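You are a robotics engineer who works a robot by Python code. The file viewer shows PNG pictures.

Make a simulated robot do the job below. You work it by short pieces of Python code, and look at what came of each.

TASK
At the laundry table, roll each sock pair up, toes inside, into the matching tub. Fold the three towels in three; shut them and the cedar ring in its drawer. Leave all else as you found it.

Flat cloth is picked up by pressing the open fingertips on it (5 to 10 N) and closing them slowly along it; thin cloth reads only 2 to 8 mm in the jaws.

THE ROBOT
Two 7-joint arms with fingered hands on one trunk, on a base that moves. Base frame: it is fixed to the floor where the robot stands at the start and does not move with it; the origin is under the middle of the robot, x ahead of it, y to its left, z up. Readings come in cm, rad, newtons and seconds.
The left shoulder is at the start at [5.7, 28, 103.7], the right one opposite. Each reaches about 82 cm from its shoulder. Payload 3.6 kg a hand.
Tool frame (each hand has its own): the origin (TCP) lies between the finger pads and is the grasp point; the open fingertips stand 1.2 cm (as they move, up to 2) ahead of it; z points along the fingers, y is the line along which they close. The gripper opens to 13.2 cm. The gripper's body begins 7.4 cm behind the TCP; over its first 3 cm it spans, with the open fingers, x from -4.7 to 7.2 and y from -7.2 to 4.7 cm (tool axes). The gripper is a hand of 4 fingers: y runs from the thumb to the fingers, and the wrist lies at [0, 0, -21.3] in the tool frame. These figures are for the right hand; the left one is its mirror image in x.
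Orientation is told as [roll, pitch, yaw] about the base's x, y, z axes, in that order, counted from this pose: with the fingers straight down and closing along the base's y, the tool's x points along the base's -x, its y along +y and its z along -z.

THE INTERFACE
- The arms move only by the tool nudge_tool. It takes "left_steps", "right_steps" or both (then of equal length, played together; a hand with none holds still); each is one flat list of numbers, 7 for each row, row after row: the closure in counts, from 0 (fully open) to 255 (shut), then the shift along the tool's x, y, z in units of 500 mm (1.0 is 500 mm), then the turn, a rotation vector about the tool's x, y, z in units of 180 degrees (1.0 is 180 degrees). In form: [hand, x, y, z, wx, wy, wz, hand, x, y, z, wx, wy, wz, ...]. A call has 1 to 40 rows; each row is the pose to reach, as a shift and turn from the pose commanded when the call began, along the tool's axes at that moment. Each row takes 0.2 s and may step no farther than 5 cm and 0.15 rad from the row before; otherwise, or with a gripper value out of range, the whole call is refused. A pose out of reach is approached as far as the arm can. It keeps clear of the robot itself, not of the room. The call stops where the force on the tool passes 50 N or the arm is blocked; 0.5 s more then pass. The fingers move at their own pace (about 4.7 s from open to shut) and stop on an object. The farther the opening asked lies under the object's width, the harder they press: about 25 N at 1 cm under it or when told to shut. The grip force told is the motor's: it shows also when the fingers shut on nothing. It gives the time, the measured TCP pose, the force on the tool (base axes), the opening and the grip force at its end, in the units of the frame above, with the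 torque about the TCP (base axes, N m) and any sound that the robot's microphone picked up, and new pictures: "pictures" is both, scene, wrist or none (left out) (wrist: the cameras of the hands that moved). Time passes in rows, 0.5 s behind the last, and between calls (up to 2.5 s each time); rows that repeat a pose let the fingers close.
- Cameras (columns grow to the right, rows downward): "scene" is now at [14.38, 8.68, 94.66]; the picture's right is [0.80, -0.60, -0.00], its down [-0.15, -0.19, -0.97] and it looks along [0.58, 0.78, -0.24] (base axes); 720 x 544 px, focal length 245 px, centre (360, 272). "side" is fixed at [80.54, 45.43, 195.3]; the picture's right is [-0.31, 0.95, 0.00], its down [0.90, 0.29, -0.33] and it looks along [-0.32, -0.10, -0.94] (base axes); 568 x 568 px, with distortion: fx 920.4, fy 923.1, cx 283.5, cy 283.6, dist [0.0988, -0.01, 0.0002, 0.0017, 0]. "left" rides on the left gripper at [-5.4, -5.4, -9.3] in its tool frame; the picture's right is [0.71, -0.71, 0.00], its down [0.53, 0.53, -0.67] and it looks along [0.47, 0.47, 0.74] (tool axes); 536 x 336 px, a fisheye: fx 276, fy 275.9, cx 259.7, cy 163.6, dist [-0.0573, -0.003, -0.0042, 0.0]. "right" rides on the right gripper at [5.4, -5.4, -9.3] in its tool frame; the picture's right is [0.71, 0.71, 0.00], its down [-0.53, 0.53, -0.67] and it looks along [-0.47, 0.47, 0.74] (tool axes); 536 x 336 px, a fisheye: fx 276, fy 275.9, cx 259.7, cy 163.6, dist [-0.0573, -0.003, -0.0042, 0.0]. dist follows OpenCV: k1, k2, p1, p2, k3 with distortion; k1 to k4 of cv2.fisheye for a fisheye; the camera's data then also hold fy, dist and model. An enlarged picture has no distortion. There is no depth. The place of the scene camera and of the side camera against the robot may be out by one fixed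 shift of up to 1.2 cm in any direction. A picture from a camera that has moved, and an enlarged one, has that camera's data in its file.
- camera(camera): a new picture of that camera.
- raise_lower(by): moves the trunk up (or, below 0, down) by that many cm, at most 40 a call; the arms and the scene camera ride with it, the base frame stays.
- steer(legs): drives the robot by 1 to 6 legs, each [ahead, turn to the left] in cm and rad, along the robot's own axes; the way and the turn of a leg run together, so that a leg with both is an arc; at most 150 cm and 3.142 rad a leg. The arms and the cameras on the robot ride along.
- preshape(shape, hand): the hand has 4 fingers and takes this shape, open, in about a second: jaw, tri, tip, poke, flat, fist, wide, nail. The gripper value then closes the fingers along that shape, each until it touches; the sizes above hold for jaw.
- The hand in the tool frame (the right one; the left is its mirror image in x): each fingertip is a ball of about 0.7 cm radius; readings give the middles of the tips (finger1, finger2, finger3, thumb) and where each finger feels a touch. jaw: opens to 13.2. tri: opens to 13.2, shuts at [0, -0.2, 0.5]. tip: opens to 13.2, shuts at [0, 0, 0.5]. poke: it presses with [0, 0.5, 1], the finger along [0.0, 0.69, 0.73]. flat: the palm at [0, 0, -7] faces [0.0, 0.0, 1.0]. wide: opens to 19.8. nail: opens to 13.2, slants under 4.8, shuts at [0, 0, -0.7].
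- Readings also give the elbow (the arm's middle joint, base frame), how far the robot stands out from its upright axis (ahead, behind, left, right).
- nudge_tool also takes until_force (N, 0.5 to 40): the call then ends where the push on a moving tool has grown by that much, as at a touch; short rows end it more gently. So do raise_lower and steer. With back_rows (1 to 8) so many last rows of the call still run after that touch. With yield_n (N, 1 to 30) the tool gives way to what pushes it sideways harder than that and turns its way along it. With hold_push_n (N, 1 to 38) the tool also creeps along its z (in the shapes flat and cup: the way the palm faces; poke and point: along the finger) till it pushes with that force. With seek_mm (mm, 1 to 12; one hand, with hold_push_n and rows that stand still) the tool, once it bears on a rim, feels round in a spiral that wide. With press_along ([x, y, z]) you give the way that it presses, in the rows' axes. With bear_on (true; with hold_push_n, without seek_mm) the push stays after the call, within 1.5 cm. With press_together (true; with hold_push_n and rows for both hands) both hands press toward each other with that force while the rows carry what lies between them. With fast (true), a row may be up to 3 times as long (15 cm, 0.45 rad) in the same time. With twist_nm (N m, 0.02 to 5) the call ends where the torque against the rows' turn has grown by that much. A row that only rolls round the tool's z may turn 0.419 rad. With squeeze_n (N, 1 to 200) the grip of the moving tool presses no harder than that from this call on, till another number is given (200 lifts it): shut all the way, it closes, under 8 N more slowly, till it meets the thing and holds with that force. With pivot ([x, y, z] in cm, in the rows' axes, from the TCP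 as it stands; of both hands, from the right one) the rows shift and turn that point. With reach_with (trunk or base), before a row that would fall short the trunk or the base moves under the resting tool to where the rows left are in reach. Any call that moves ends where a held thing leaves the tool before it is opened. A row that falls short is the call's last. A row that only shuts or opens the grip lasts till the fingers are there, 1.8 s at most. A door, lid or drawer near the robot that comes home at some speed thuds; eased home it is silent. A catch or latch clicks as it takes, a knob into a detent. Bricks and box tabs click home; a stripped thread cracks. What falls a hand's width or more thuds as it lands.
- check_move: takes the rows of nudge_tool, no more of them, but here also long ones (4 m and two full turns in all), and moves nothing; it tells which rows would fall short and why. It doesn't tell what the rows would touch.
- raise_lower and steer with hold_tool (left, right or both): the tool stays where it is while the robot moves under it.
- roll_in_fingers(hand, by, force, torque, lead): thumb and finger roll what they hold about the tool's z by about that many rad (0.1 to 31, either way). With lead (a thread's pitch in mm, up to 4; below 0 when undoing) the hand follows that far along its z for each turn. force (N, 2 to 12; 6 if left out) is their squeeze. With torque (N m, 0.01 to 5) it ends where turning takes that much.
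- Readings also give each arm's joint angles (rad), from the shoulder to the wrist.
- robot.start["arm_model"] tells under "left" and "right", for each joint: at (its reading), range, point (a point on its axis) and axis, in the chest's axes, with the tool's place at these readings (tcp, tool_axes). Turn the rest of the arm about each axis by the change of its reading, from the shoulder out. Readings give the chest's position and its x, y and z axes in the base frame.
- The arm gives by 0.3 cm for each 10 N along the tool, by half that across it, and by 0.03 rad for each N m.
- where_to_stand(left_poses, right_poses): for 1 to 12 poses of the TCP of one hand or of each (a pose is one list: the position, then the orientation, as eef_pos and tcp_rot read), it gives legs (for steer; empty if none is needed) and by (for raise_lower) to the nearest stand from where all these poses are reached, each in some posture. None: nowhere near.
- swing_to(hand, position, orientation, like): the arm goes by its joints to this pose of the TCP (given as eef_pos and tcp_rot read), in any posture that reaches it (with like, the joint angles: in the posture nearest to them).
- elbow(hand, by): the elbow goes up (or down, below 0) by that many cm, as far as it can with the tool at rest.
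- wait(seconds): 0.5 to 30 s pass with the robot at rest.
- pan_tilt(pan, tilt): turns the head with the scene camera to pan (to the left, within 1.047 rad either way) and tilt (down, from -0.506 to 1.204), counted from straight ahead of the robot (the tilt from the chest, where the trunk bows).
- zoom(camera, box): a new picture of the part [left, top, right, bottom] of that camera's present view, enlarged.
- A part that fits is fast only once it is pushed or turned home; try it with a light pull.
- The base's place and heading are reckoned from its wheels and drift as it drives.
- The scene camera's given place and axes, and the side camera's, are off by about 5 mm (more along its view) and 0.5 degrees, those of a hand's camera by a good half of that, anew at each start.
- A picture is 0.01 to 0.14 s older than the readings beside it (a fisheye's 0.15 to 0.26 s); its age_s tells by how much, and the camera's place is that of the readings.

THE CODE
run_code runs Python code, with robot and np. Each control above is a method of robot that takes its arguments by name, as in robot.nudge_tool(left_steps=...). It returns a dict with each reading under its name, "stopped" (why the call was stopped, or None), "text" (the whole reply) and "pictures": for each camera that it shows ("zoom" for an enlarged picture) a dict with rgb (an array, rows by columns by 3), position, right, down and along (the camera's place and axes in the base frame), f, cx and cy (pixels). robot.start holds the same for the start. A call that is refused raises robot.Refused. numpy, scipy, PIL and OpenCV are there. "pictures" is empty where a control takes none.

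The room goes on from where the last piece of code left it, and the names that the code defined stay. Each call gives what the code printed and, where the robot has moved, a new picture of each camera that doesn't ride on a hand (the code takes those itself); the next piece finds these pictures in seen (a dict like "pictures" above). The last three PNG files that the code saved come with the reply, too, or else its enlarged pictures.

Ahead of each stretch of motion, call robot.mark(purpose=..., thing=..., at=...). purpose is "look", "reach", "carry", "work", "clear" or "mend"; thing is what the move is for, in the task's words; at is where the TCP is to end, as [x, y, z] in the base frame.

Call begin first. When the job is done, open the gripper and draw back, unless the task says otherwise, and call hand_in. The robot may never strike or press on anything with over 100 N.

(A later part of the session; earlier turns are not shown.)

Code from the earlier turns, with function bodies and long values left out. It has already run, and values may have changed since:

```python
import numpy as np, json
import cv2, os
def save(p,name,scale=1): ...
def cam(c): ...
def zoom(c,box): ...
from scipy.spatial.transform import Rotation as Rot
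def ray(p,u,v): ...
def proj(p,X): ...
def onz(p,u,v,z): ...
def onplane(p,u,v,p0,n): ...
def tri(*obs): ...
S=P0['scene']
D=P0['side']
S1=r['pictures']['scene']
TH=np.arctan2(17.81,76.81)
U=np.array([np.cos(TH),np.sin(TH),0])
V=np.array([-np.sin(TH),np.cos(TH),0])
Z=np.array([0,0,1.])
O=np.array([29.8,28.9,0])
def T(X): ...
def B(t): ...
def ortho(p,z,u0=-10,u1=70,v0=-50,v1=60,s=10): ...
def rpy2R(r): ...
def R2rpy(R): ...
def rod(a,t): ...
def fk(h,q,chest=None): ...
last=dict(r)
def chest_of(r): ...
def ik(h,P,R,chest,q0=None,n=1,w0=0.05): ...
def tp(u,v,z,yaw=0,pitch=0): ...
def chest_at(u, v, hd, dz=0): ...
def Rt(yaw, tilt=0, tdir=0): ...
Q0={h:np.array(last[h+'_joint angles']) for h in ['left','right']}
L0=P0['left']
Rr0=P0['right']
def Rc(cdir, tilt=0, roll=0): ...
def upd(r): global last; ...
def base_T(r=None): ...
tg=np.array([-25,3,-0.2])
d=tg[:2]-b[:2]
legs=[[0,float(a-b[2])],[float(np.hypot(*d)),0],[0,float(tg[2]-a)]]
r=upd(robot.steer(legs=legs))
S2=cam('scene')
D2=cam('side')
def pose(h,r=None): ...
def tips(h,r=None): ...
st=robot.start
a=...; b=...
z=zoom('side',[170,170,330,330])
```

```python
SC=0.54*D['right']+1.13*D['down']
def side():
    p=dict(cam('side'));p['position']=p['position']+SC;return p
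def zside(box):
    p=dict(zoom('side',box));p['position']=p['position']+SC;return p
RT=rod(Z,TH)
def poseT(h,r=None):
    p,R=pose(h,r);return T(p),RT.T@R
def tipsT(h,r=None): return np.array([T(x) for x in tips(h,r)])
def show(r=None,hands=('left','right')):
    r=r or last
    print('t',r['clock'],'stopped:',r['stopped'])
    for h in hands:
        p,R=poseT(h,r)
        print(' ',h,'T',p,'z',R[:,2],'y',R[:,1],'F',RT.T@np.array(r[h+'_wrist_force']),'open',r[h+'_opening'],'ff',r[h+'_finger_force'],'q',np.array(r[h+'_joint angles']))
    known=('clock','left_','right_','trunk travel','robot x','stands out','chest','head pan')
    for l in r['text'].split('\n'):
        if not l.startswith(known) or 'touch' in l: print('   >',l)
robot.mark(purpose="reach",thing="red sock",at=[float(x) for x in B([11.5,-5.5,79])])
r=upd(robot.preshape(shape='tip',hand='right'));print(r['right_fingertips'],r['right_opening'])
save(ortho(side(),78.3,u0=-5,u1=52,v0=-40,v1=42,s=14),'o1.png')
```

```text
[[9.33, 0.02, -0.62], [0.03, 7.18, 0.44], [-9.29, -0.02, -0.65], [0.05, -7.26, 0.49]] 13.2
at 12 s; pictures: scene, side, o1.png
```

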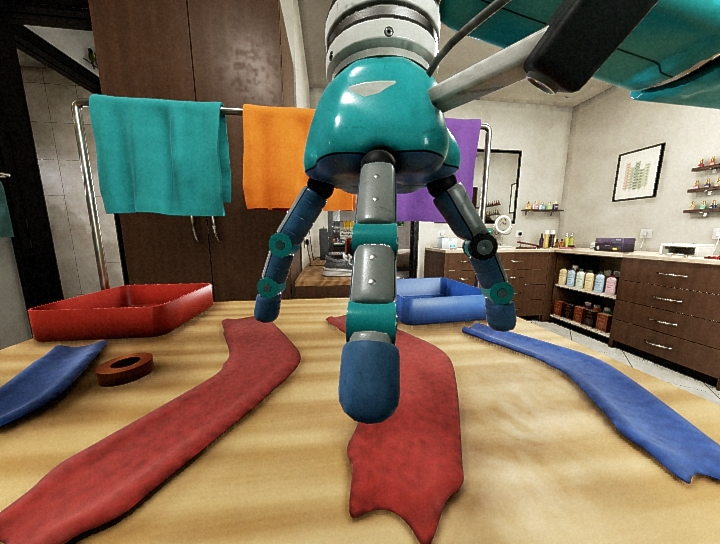

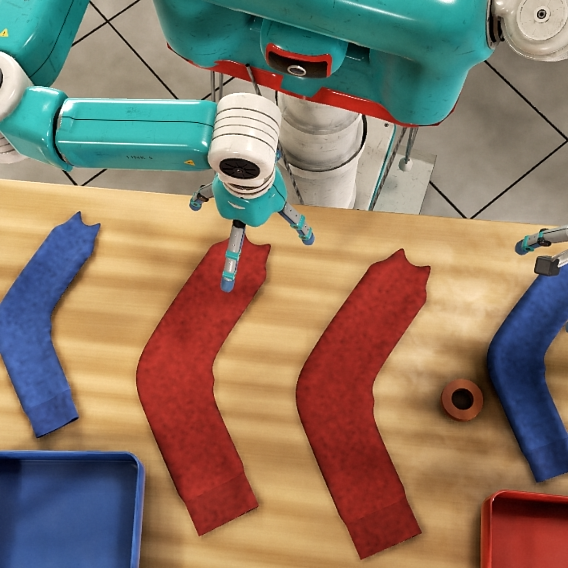

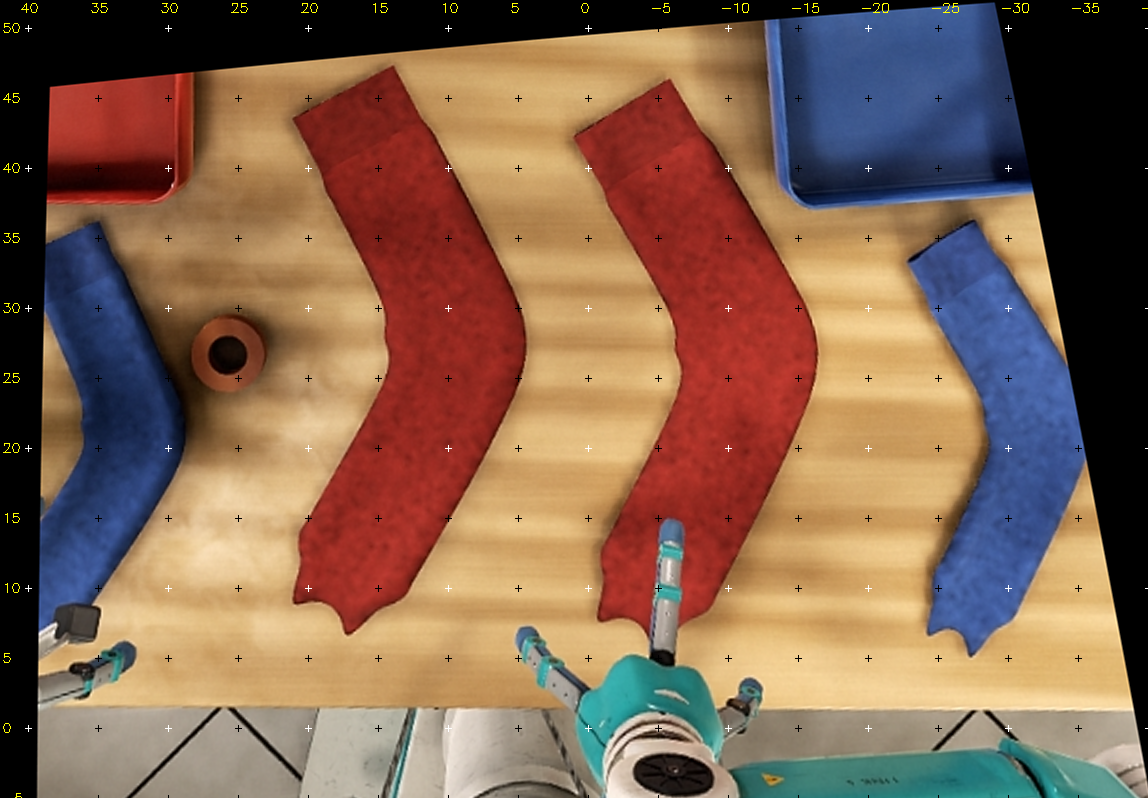

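```python
from scipy.spatial.transform import Slerp
from scipy.interpolate import PchipInterpolator
GR={'left':0,'right':0}
def cnt(w): return int(np.clip(round(255*(1-w/13.2)),0,255))
def cmdT(h):
    p,R=poseT(h);F=RT.T@np.array(last[h+'_wrist_force'])
    if np.linalg.norm(F)>3:
        Fl=R.T@F; p=p-R@(Fl*np.array([0.015,0.015,0.03]))
    return p,R
def ang(Ra,Rb): return np.linalg.norm(Rot.from_matrix(Ra.T@Rb).as_rotvec())
def plan(W,v=3.0,w=0.12,ease=True,hold=0):
    """W: {hand:[(P,R,grip or None),...]} in table coords -> absolute rows per hand"""
    K={}
    for h,l in W.items():
        p,R=cmdT(h);k=[(p,R,GR[h])]
        for e in l:
            P=k[-1][0] if e[0] is None else np.array(e[0],float);R_=k[-1][1] if (len(e)<2 or e[1] is None) else e[1]
            g=k[-1][2] if (len(e)<3 or e[2] is None) else e[2];k.append((P,R_,g))
        K[h]=k
    n=len(next(iter(K.values())))
    dur=[max(max(np.linalg.norm(k[i+1][0]-k[i][0])/v,ang(k[i][1],k[i+1][1])/w,abs(k[i+1][2]-k[i][2])/11.,0.3) for k in K.values()) for i in range(n-1)]
    tt=np.r_[0,np.cumsum(dur)];N=int(np.ceil(tt[-1]))+(1 if ease and tt[-1]>2 else 0)
    while True:
        wts=np.ones(N)
        if ease and N>3: wts[0]=wts[-1]=0.5
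        s=np.minimum(np.cumsum(wts)/wts.sum()*tt[-1],tt[-1]);out={};ok=True
        for h,k in K.items():
            Pi=PchipInterpolator(tt,np.array([e[0] for e in k]))(s) if n>2 else k[0][0]+np.outer(s/tt[-1],k[1][0]-k[0][0])
            Ri=Slerp(tt,Rot.from_matrix(np.array([e[1] for e in k])))(s).as_matrix()
            gi=np.interp(s,tt,[e[2] for e in k])
            rows=list(zip(Pi,Ri,gi));rows+= [rows[-1]]*hold;out[h]=rows
            pp,RR=k[0][0],k[0][1]
            for P,R_,g in rows:
                if np.linalg.norm(P-pp)>4.8 or ang(RR,R_)>0.145: ok=False
                pp,RR=P,R_
        if ok: return out
        N+=1
def rel(h,rows):
    p,R=cmdT(h);o=[]
    for P,R_,g in rows:
        o+=[int(round(g))]+[float(x) for x in R.T@(P-p)/50]+[float(x) for x in Rot.from_matrix(R.T@R_).as_rotvec()/np.pi]
    return o
def chk(rows):
    n=len(next(iter(rows.values())));idx=sorted(set(np.linspace(0,n-1,min(n,40)).round().astype(int)))
    r=robot.check_move(**{h+'_steps':rel(h,[rs[i] for i in idx]) for h,rs in rows.items()});return r['text']
def run(rows,**kw):
    n=len(next(iter(rows.values())));nc=int(np.ceil(n/40));sz=int(np.ceil(n/nc))
    for i in range(0,n,sz):
        r=upd(robot.nudge_tool(**{h+'_steps':rel(h,rs[i:i+sz]) for h,rs in rows.items()},**kw))
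        for h,rs in rows.items(): GR[h]=int(round(rs[i:i+sz][-1][2]))
        if r['stopped']: break
    return r
def go(L=None,R=None,v=3.0,w=0.12,ease=True,hold=0,check=False,**kw):
    W={}
    if L is not None: W['left']=L
    if R is not None: W['right']=R
    rows=plan(W,v,w,ease,hold)
    if check: print(len(next(iter(rows.values()))),'rows:',chk(rows));return rows
    return run(rows,**kw)
def mark(p,t,at): robot.mark(purpose=p,thing=t,at=[round(float(x),1) for x in B(at)])
for st in [(-18,2.8,-0.22),(-18,2.8,0.0),(-19,3,-0.3)]:
    ch=chest_at(*st);print(st)
    for (u,v) in [(40.5,-4.2),(41.6,15.8)]:
        for cd in [0.72,0.72-np.pi]:
            e,q=ik('left',np.array([u,v,79.]),Rc(cd),ch,Q0['left'])[0];print('  L',u,v,round(e,1),q)
    for (u,v) in [(10.8,-5.),(11.4,16.8)]:
        e,q=ik('right',np.array([u,v,79.]),Rc(-0.48+np.pi),ch,Q0['right'])[0];print('  R',u,v,round(e,1),q)
```

```text
(-18, 2.8, -0.22)
  L 40.5 -4.2 0.0 [ 1.54  0.31 -1.18  0.85 -1.72  1.56 -1.37]
  L 40.5 -4.2 0.0 [ 1.5   0.29 -1.07  0.85 -1.83  1.61  1.76]
  L 41.6 15.8 0.0 [ 1.29  0.87 -1.06  1.41 -1.72  1.6  -1.43]
  L 41.6 15.8 0.0 [ 1.21  0.82 -0.92  1.4  -1.81  1.68  1.69]
  R 10.8 -5.0 0.0 [ 1.48  0.43 -1.3   2.07  1.43 -1.59 -0.96]
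  R 11.4 16.8 0.0 [ 1.72 -0.25 -1.29  1.27  1.47 -1.54 -1.04]
(-18, 2.8, 0.0)
  L 40.5 -4.2 1.8 [ 1.73 -0.16 -1.3   0.19 -1.57  1.43 -1.74]
  L 40.5 -4.2 1.9 [ 1.76 -0.16 -1.52  0.19 -1.33  1.4   1.4 ]
  L 41.6 15.8 0.0 [ 1.48  0.48 -1.16  0.98 -1.72  1.57 -1.65]
  L 41.6 15.8 0.0 [ 1.43  0.46 -1.05  0.98 -1.82  1.62  1.48]
  R 10.8 -5.0 0.0 [ 1.4   0.62 -1.27  2.28  1.41 -1.61 -0.74]
  R 11.4 16.8 0.0 [ 1.64 -0.03 -1.3   1.5   1.45 -1.56 -0.82]
(-19, 3, -0.3)
  L 40.5 -4.2 0.0 [ 1.49  0.44 -1.17  0.98 -1.72  1.57 -1.31]
  L 40.5 -4.2 0.0 [ 1.44  0.41 -1.03  0.97 -1.84  1.64  1.82]
  L 41.6 15.8 0.0 [ 1.23  0.98 -1.02  1.47 -1.71  1.59 -1.4 ]
  L 41.6 15.8 0.0 [ 1.16  0.93 -0.89  1.47 -1.79  1.67  1.72]
  R 10.8 -5.0 0.0 [ 1.51  0.36 -1.3   1.96  1.44 -1.58 -1.07]
  R 11.4 16.8 0.0 [ 1.75 -0.32 -1.28  1.16  1.48 -1.53 -1.15]
at 12 s; pictures: none, as the robot has not moved
```

```python
mark("reach","red sock",[10.8,-5,79])
r=upd(robot.steer(legs=[[6.5,0]]));print(base_T())
r=upd(robot.preshape(shape='tip',hand='left'))
r=upd(robot.pan_tilt(pan=0.35,tilt=0.5));show()
RL=Rc(0.72);RR_=Rc(-0.48+np.pi)
pL,_=poseT('left');print(pL)
rows=go(L=[([30,18,93],Rc(1.0),60),([40.5,-4.2,83],RL,cnt(6))],R=[([12,-5,88],Rc(2.2),60),([10.8,-5,83],RR_,cnt(5.6))],check=True)
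print(chk({'left':[(np.array([41.6,15.8,81]),RL,255)],'right':[(np.array([11.4,16.8,81]),RR_,255)]}))
Dn=side();print(proj(Dn,tips('right')),proj(Dn,tips('left')));save(Dn,'d.png',2)
```

```text
[-18.36   2.17  -0.21]
t 15.1 stopped: None
  left T [21.74 34.48 97.64] z [-0. -0. -1.] y [ 0.21  0.98 -0.  ] F [-0.05 -0.19  0.2 ] open 13.17 ff 0.1 q [ 1.03  1.85 -0.53  2.18 -1.1   1.72 -0.81]
  right T [16.33 -4.12 90.75] z [-0. -0. -1.] y [ 0.21  0.98 -0.  ] F [ 0.12  0.07 -0.1 ] open 13.17 ff 0.1 q [ 1.65  0.39 -1.04  1.81  1.64 -1.79  0.17]
[21.74 34.48 97.64]
17 rows: every row is in reach
left fingertips at the last pose, as now bent (base frame): [[78.0, 28.3, 84.1], [74.4, 39.9, 82.6], [62.4, 39.5, 84.1], [65.9, 28.0, 82.6]]
right fingertips at the last pose, as now bent (base frame): [[39.0, 17.2, 84.0], [34.4, 28.3, 82.6], [43.8, 35.8, 84.0], [48.5, 24.6, 82.6]]
right hand would fall short: row 1 (row 1: the arm would meet the robot's body; short by 8.0 cm and 0.454 rad; no clear posture reaches the last pose from here; it does with the tool turned by [0.454, 0.262, 0.0] rad about the base axes; with reach_with the robot looks for a place from which the rows are in reach)
left fingertips at the last pose, as now bent (base frame): [[74.5, 48.1, 82.2], [71.0, 59.6, 80.7], [58.9, 59.3, 82.1], [62.5, 47.8, 80.6]]
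right fingertips at the last pose, as now bent (base frame): [[34.7, 38.5, 82.0], [30.1, 49.6, 80.6], [39.5, 57.1, 82.0], [44.1, 46.0, 80.6]]
[[257.94 197.3 ]
 [290.66 287.5 ]
 [208.19 341.35]
 [177.41 254.18]] [[561.73 404.93]
 [643.15 343.95]
 [596.15 241.44]
 [508.66 306.45]]
at 15 s; pictures: scene, side, d.png
```

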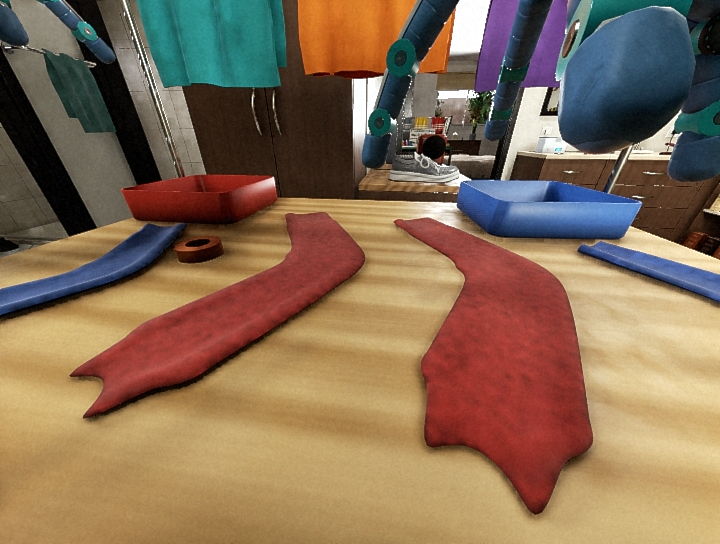

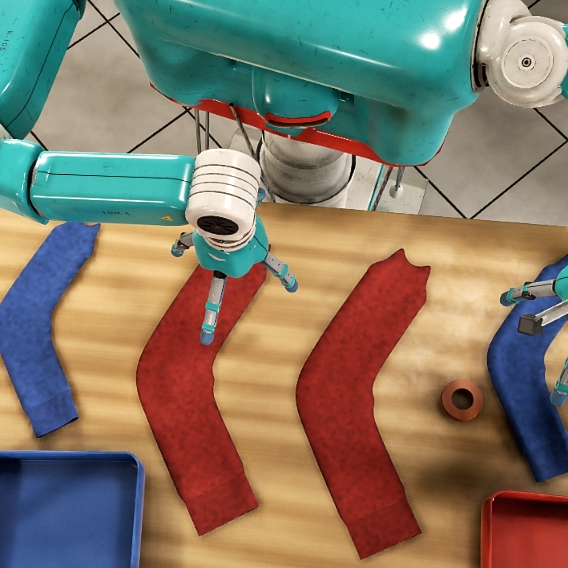

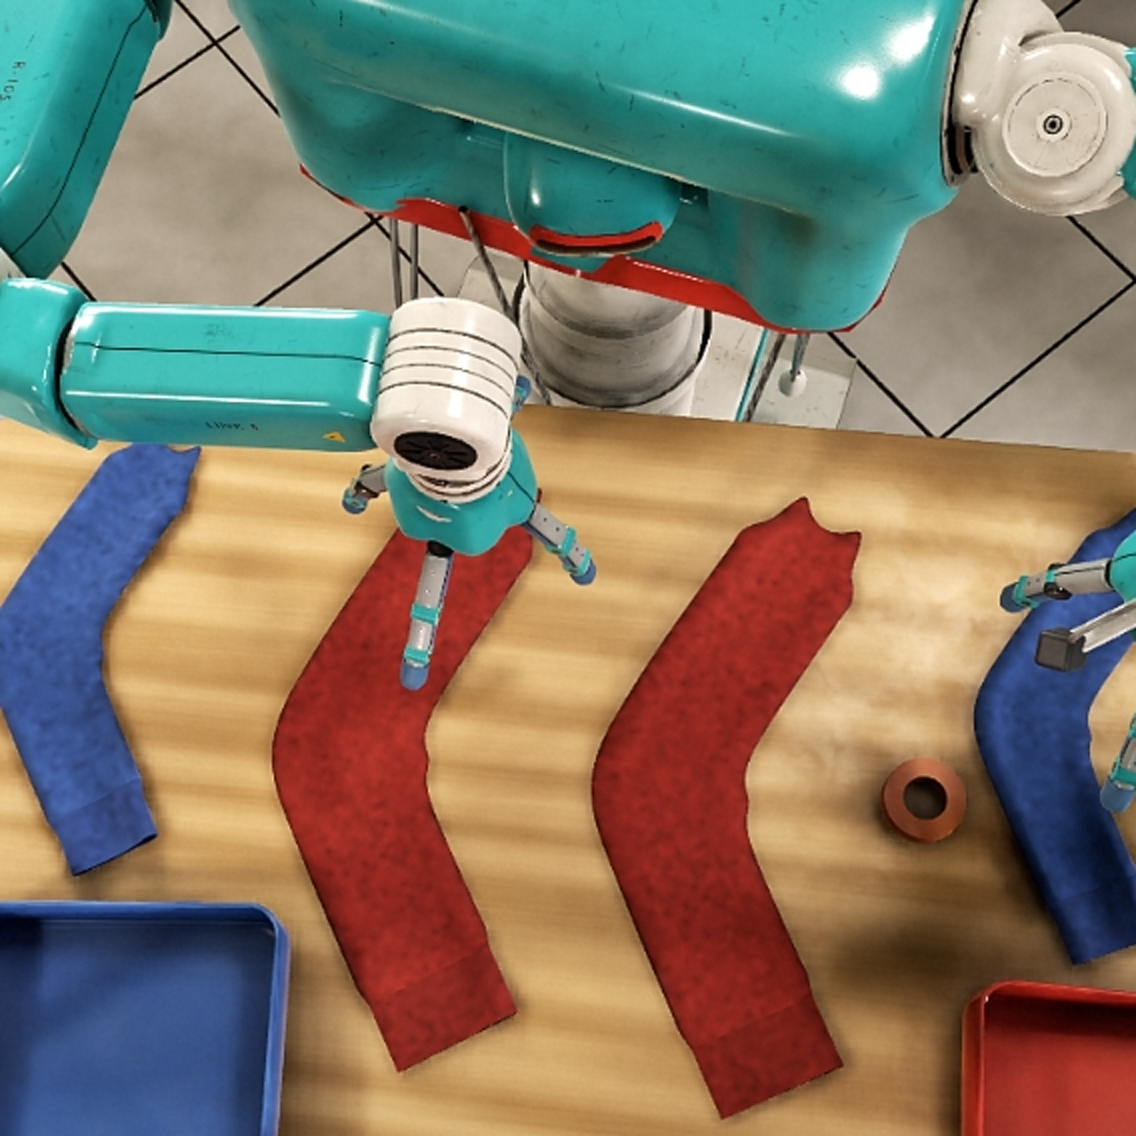

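```python
mark("reach","red sock",[10.8,-5,80.3])
r=run(rows,pictures='wrist');show()
print(r['left_fingertips'],r['right_fingertips'])
save(r['pictures']['left'],'l.png',2);save(r['pictures']['right'],'r.png',2)
```

```text
t 19.6 stopped: None
  left T [40.52 -4.24 83.16] z [ 0.  0. -1.] y [0.75 0.66 0.  ] F [ 0.03 -0.31 -0.1 ] open 6.06 ff 0.1 q [ 1.61  0.35 -1.19  0.87 -1.66  1.61 -1.36]
  right T [10.77 -4.99 83.13] z [-0. -0. -1.] y [-0.89  0.46  0.  ] F [0.05 0.19 0.1 ] open 5.62 ff 0.1 q [ 1.55  0.43 -1.21  2.06  1.53 -1.65 -0.95]
   > left joints allow a turn about the tool's z of: [1.571, -4.363]
   > right joints allow a turn about the tool's z of: [4.014, -1.92]
[[-9.21, -0.06, -0.57], [0.05, 3.68, 0.5], [9.53, 0.0, -0.85], [0.02, -3.57, 0.5]] [[9.52, 0.01, -0.78], [0.05, 3.32, 0.46], [-9.57, 0.07, -0.9], [-0.06, -3.48, 0.49]]
at 20 s; pictures: scene, side, l.png, r.png
```

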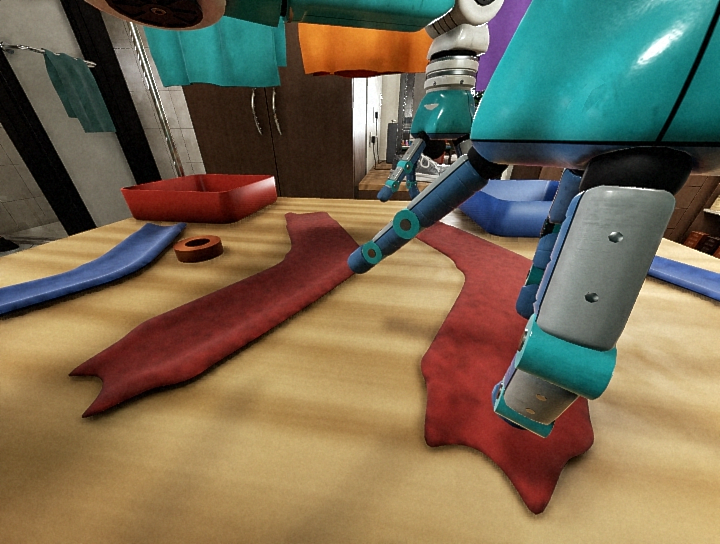

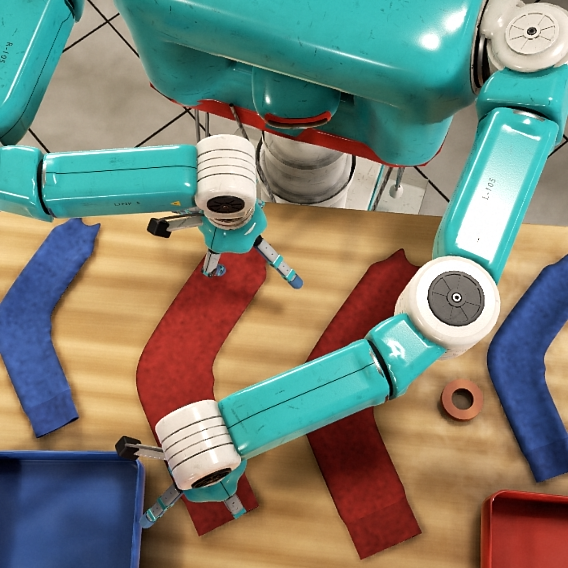

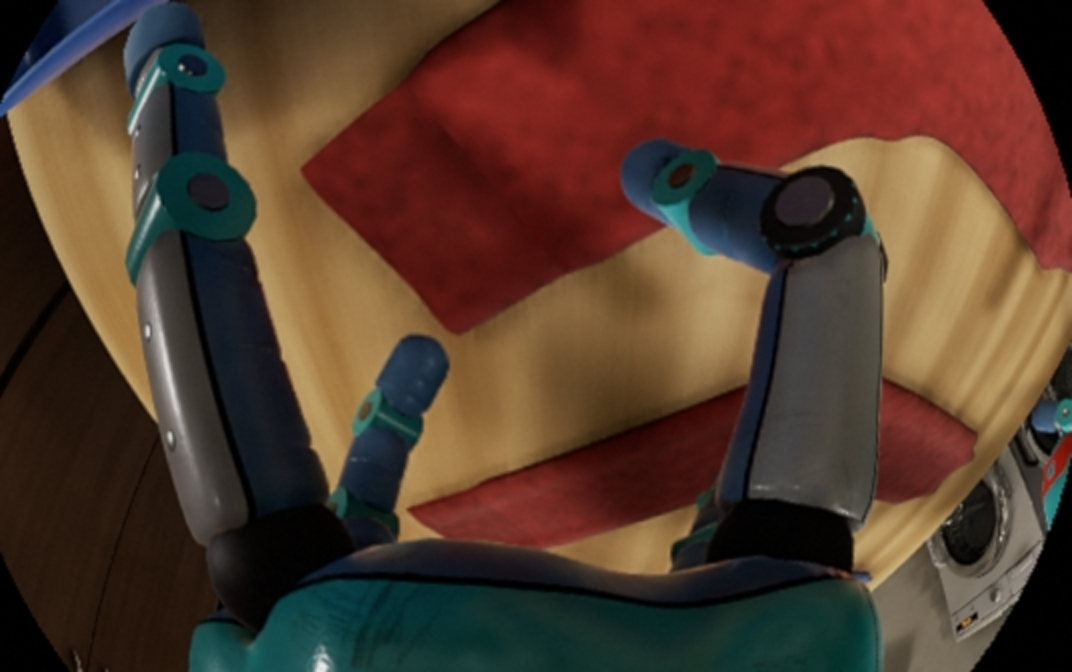

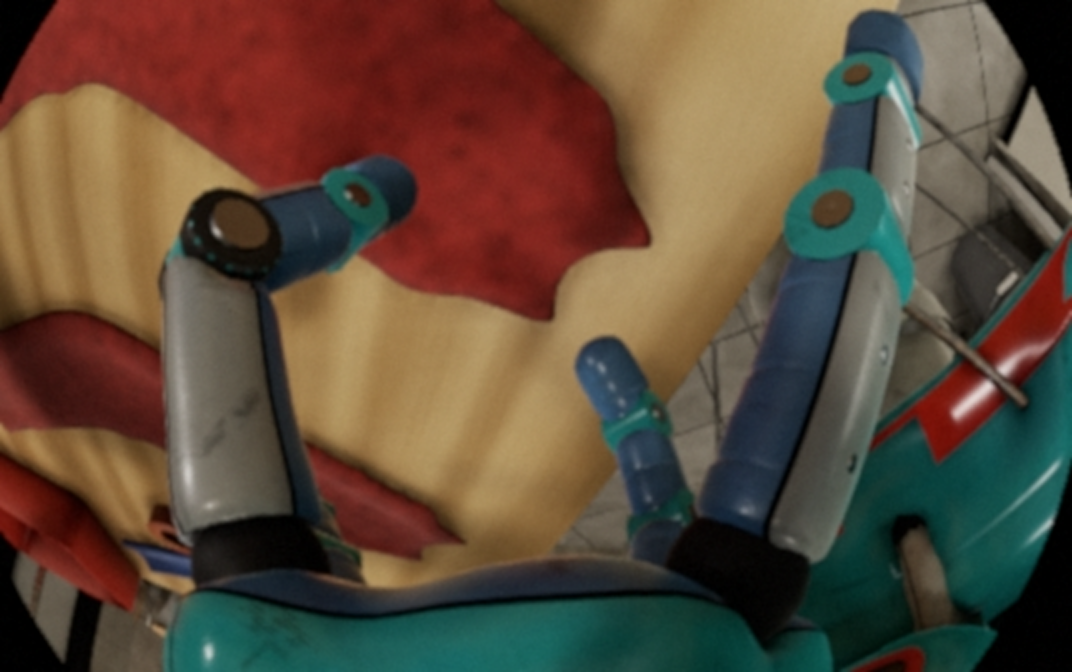

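```python
def ortho(p,z,u0=-10,u1=70,v0=-50,v1=60,s=10,pts=None):
    us=u1-np.arange(int((u1-u0)*s))/s;vs=v1-np.arange(int((v1-v0)*s))/s
    uu,vv=np.meshgrid(us,vs,indexing='ij')
    X=O+uu[...,None]*U+vv[...,None]*V+z*Z
    Xf=X.reshape(-1,3)
    px=proj(p,Xf); bad=((Xf-p['position'])@p['along']<(0 if p.get('model')!='fisheye' else -5)); px[bad]=-100
    px=px.reshape(*uu.shape,2).astype(np.float32)
    im=cv2.remap(p['rgb'],px[...,0],px[...,1],cv2.INTER_CUBIC).copy()
    for u in range(int(np.ceil(u0/5)*5),int(u1)+1,5):
        y=int((u1-u)*s)
        for v in range(int(np.ceil(v0/5)*5),int(v1)+1,5):
            x=int((v1-v)*s); cv2.drawMarker(im,(x,y),(255,255,255),cv2.MARKER_CROSS,7 if (u%10==0 and v%10==0) else 3,1)
        cv2.putText(im,str(u),(2,y+4),0,0.45,(255,255,0),1)
    for v in range(int(np.ceil(v0/5)*5),int(v1)+1,5):
        cv2.putText(im,str(v),(int((v1-v)*s)-8,12),0,0.45,(255,255,0),1)
    if pts is not None:
        for t in pts: cv2.circle(im,(int((v1-t[1])*s),int((u1-t[0])*s)),int(0.7*s),(0,255,0),1)
    return im
a=ortho(r['pictures']['left'],78.3,28,54,-18,8,20,tipsT('left'));b=ortho(r['pictures']['right'],78.3,-2,24,-18,8,20,tipsT('right'))
save(np.hstack([a,b]),'o1.png')
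z=zside([110,440,250,568]);save(z,'z1.png');print(proj(z,tips('left')))
print(tipsT('left'))
```

```text
[[156.5  398.73]
 [496.76 315.38]
 [684.27  14.8 ]
 [355.73 114.81]]
[[ 46.55 -11.21  83.71]
 [ 43.25  -1.78  82.67]
 [ 34.23   2.92  84.03]
 [ 37.82  -6.58  82.65]]
at 20 s; pictures: o1.png, z1.png
```

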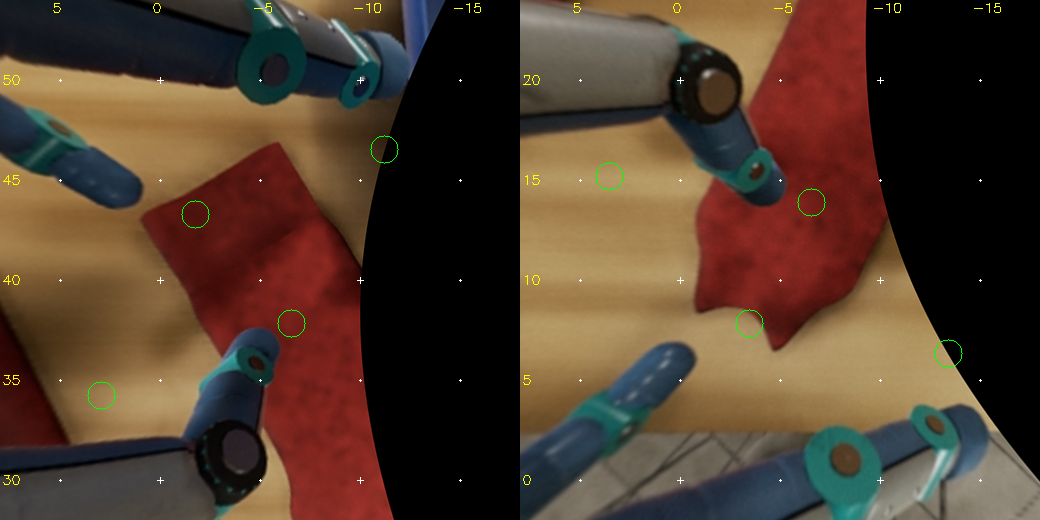

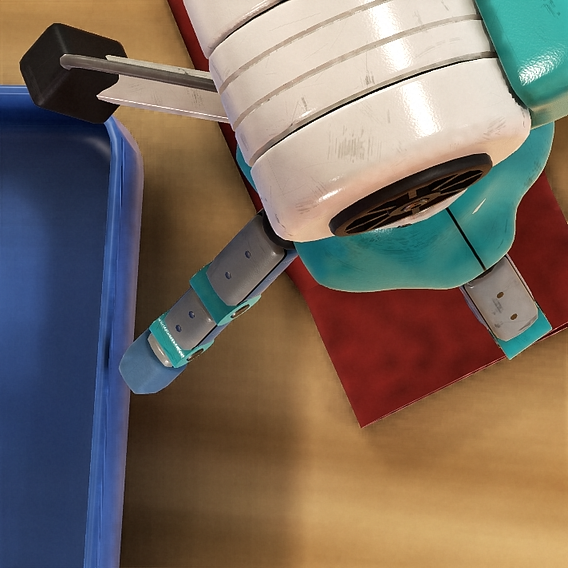

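```python
mark("reach","red sock",[11.8,-5.5,79.5])
r=go(L=[([40.9,-3.6,81.2],),([40.9,-3.6,80.2],)],R=[([11.8,-5.5,81.2],),([11.8,-5.5,80.2],)],v=1.2,until_force=4);show()
def still(hs,gs,**kw):
    a={}
    for h in hs:
        g=gs[h] if isinstance(gs,dict) else gs
        a[h+'_steps']=[x for gi in g for x in [int(gi),0,0,0,0,0,0]]
    r=upd(robot.nudge_tool(**a,**kw))
    for h in hs: GR[h]=int((gs[h] if isinstance(gs,dict) else gs)[-1])
    return r
r=still(['left','right'],{'left':[GR['left']]*7,'right':[GR['right']]*7},hold_push_n=6,pictures='wrist');show()
print(tipsT('left'),tipsT('right'))
save(np.hstack([r['pictures']['left']['rgb'],r['pictures']['right']['rgb']]),'l.png',1.4)
```

```text
t 21.3 stopped: None
  left T [40.82 -3.54 80.2 ] z [ 0.  0. -1.] y [0.75 0.66 0.  ] F [ 0.05 -0.22  0.3 ] open 6.06 ff 0.2 q [ 1.57  0.35 -1.21  0.88 -1.68  1.57 -1.38]
  right T [11.8  -5.52 80.15] z [-0. -0. -1.] y [-0.89  0.46  0.  ] F [ 0.07 -0.12  0.3 ] open 5.62 ff 0.0 q [ 1.5   0.43 -1.26  2.03  1.46 -1.61 -0.99]
   > left joints allow a turn about the tool's z of: [1.571, -4.363]
   > right joints allow a turn about the tool's z of: [4.014, -1.92]
t 23.2 stopped: None
  left T [40.86 -3.62 78.86] z [ 0.  0. -1.] y [0.75 0.66 0.  ] F [-0.77  1.1   6.7 ] open 6.02 ff 0.0 q [ 1.55  0.33 -1.22  0.86 -1.69  1.54 -1.38]
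  right T [11.77 -5.47 79.37] z [ 0.  0. -1.] y [-0.89  0.46  0.  ] F [ 0.6  -0.96  6.2 ] open 5.63 ff 0.0 q [ 1.49  0.43 -1.28  2.03  1.44 -1.6  -1.  ]
   > left joints allow a turn about the tool's z of: [1.571, -4.363]
   > right joints allow a turn about the tool's z of: [4.014, -1.92]
[[ 46.87 -10.6   79.43]
 [ 43.6   -1.16  78.38]
 [ 34.59   3.55  79.71]
 [ 38.16  -5.95  78.34]] [[  7.34 -13.9   80.15]
 [  8.8   -3.97  78.91]
 [ 16.15   3.04  80.27]
 [ 14.88  -7.03  78.88]]
at 23 s; pictures: scene, side, l.png
```

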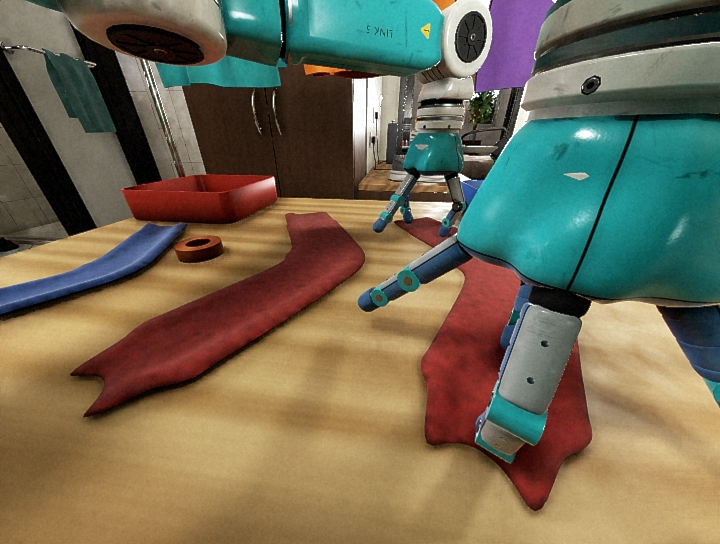

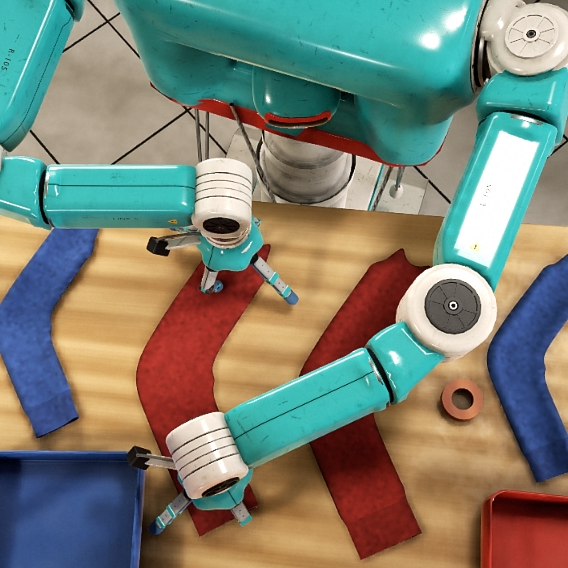

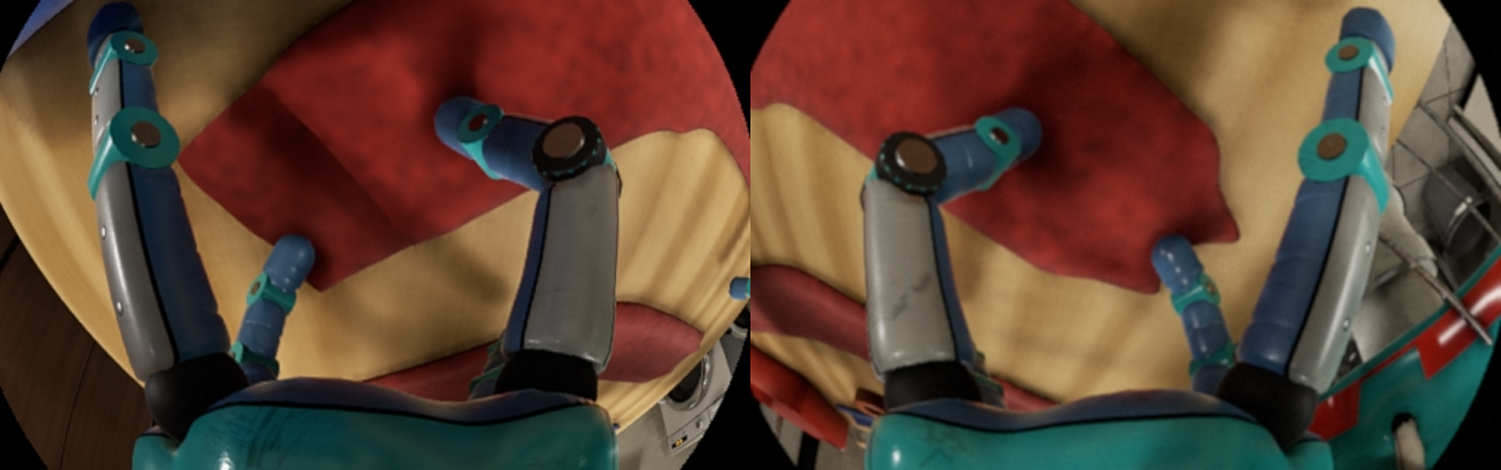

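```python
mark("work","red sock",[11.8,-5.5,79.4])
def ramp(g0,g1,n,hold=3): return [int(round(x)) for x in np.linspace(g0,g1,n+1)[1:]]+[g1]*hold
r=still(['left','right'],{'left':ramp(GR['left'],255,14),'right':ramp(GR['right'],255,14)},hold_push_n=6,pictures='wrist');show()
def wr(name='l.png',hs=('left','right'),s=1.4):
    save(np.hstack([cam(h)['rgb'] for h in hs]),name,s)
wr()
print(r['left_fingertips'],r['right_fingertips'])
```

```text
t 31.8 stopped: None
  left T [40.79 -3.66 78.54] z [ 0. -0. -1.] y [0.75 0.66 0.  ] F [-1.15 -0.55  6.7 ] open 1.52 ff 24.9 q [ 1.54  0.33 -1.22  0.86 -1.69  1.54 -1.38]
  right T [11.82 -5.49 79.07] z [ 0.  0. -1.] y [-0.89  0.46 -0.  ] F [ 1.66 -0.38  6.  ] open 1.41 ff 25.4 q [ 1.48  0.43 -1.28  2.03  1.43 -1.6  -1.  ]
   > left joints allow a turn about the tool's z of: [1.571, -4.363]
   > right joints allow a turn about the tool's z of: [4.014, -1.92]
[[-7.57, 0.02, 0.45], [0.0, 0.65, 0.11], [7.54, 0.02, 0.46], [0.05, -0.88, 0.21]] [[7.65, 0.03, 0.33], [-0.02, 0.46, 0.12], [-7.47, 0.02, 0.39], [-0.04, -0.68, 0.17]]
at 32 s; pictures: scene, side, l.png
```

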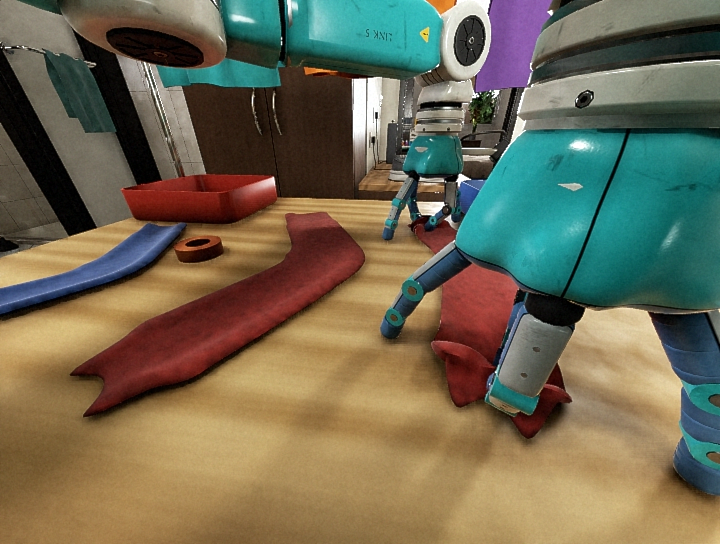

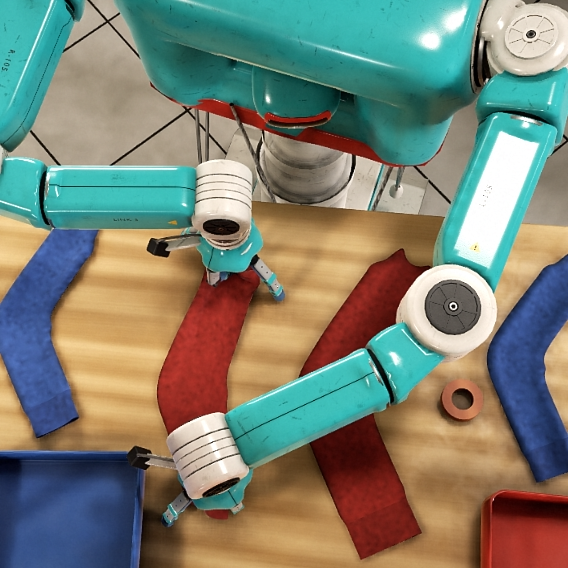

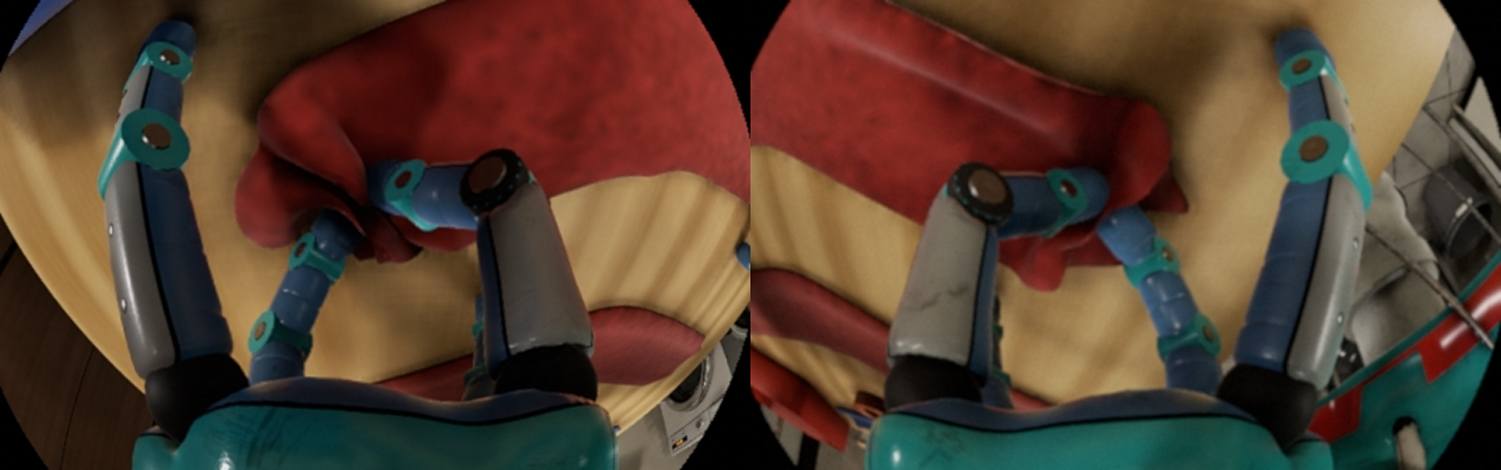

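```python
mark("carry","red sock",[14,-5,90])
r=go(L=[([40.2,-3.7,81],),([38.7,-3.2,89.5],)],R=[([12.4,-5.5,81.5],),([14.0,-5.0,90],)],v=2.0);show()
b=base_T()
def asif(P,R,dh,da=0):
    # pose that, after the base turns by dh (and goes da ahead first), lands on P,R
    b=base_T();c=np.array([b[0],b[1],0]);hd=np.array([np.cos(b[2]),np.sin(b[2]),0]);Rz=rod(Z,-dh)
    return c+Rz@(np.array(P,float)-c-da*hd),Rz@R
for dh in [0.2,0.3,0.36]:
    a=asif([41.8,16.5,79.5],Rc(0.67),dh);c=asif([12.4,16.3,80],Rc(-0.53+np.pi),dh)
    print(dh,chk({'left':[(*a,255)],'right':[(*c,255)]}).split('\n')[:2])
wr()
```

```text
t 33.6 stopped: None
  left T [38.69 -3.12 89.4 ] z [ 0.  0. -1.] y [0.75 0.66 0.  ] F [-0.17 -0.27 -0.1 ] open 1.5 ff 25.3 q [ 1.68  0.45 -1.15  1.04 -1.59  1.71 -1.27]
  right T [13.99 -5.02 89.94] z [-0. -0. -1.] y [-0.89  0.46  0.  ] F [ 0.1  -0.02 -0.1 ] open 1.38 ff 25.2 q [ 1.66  0.45 -1.09  1.93  1.68 -1.73 -1.05]
   > left joints allow a turn about the tool's z of: [1.571, -4.189]
   > right joints allow a turn about the tool's z of: [4.887, -1.92]
0.2 ['every row is in reach', 'left fingertips at the last pose, as now bent (base frame): [[76.1, 37.0, 79.1], [71.8, 43.3, 79.4], [66.4, 48.6, 79.1], [70.6, 42.4, 79.3]]']
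0.3 ['every row is in reach', 'left fingertips at the last pose, as now bent (base frame): [[76.8, 30.5, 79.1], [73.1, 37.2, 79.4], [68.3, 43.0, 79.1], [71.9, 36.4, 79.3]]']
0.36 ['every row is in reach', 'left fingertips at the last pose, as now bent (base frame): [[76.9, 26.6, 79.1], [73.6, 33.5, 79.4], [69.2, 39.6, 79.1], [72.3, 32.7, 79.3]]']
at 34 s; pictures: scene, side, l.png
```

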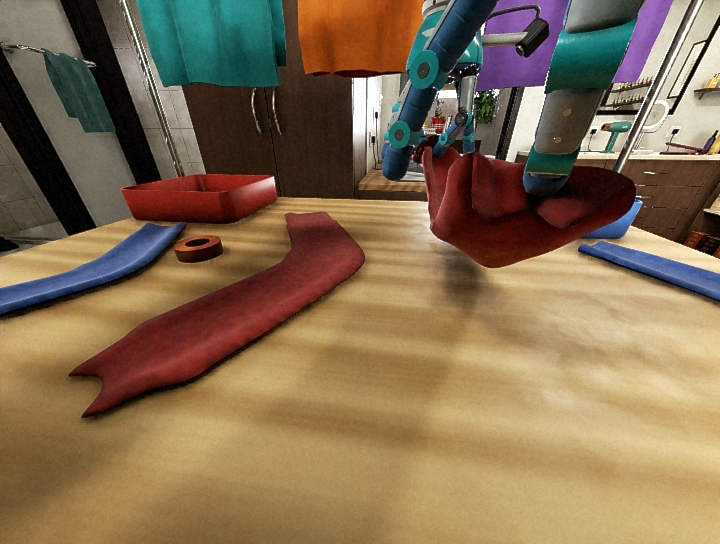

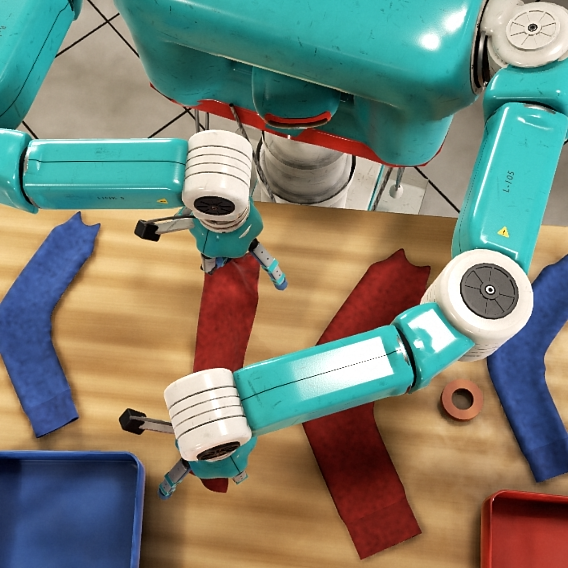

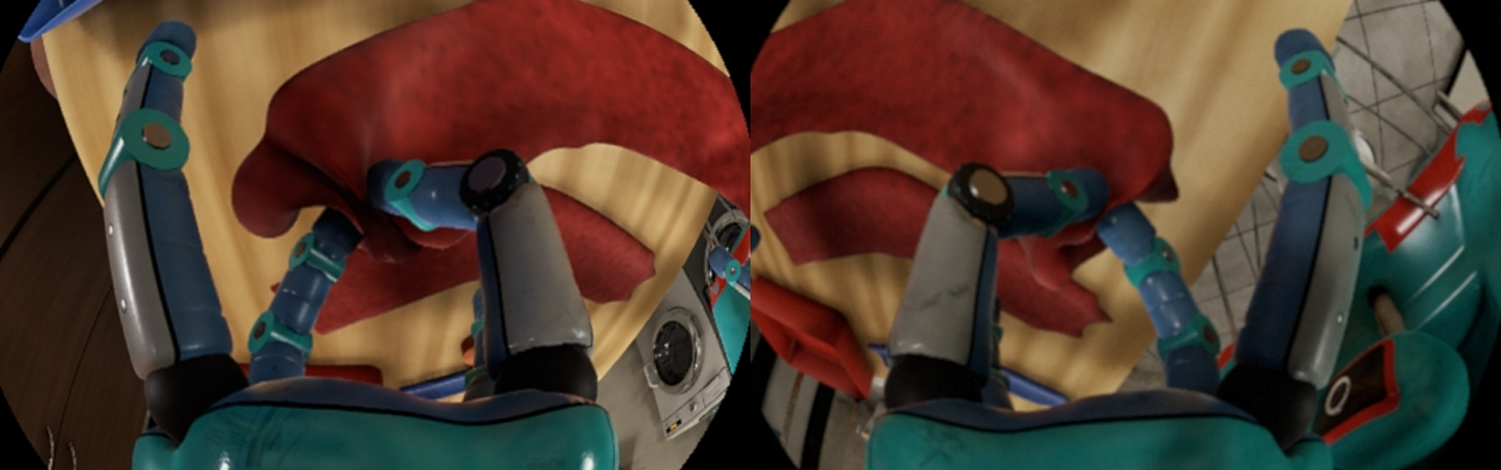

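```python
mark("carry","red sock",[14,10,88])
r=upd(robot.steer(legs=[[0,0.23]]));print(base_T());show()
Dn=side();print(proj(Dn,tips('right')),proj(Dn,tips('left')))
a=ortho(cam('left'),78.1,15,55,-5,30,14,tipsT('left'));b=ortho(cam('right'),78.1,-2,38,-5,30,14,tipsT('right'));c=ortho(cam('scene'),78.1,5,45,-5,30,14)
save(np.hstack([a,b,c]),'o1.png');save(Dn,'d.png',2)
```

```text
[-18.28   1.29   0.01]
t 35.7 stopped: None
  left T [38.61  8.52 89.39] z [ 0.  0. -1.] y [0.59 0.81 0.  ] F [ 0.05 -0.22 -0.1 ] open 1.5 ff 25.0 q [ 1.68  0.45 -1.15  1.03 -1.59  1.71 -1.28]
  right T [14.85  1.29 89.94] z [-0. -0. -1.] y [-0.97  0.25  0.  ] F [ 0.02  0.1  -0.2 ] open 1.38 ff 25.3 q [ 1.67  0.45 -1.09  1.93  1.68 -1.73 -1.05]
[[221.11 245.34]
 [280.9  261.52]
 [337.43 285.08]
 [277.87 269.98]] [[280.66 520.9 ]
 [328.72 471.76]
 [365.58 418.19]
 [318.61 462.51]]
at 36 s; pictures: scene, side, o1.png, d.png
```

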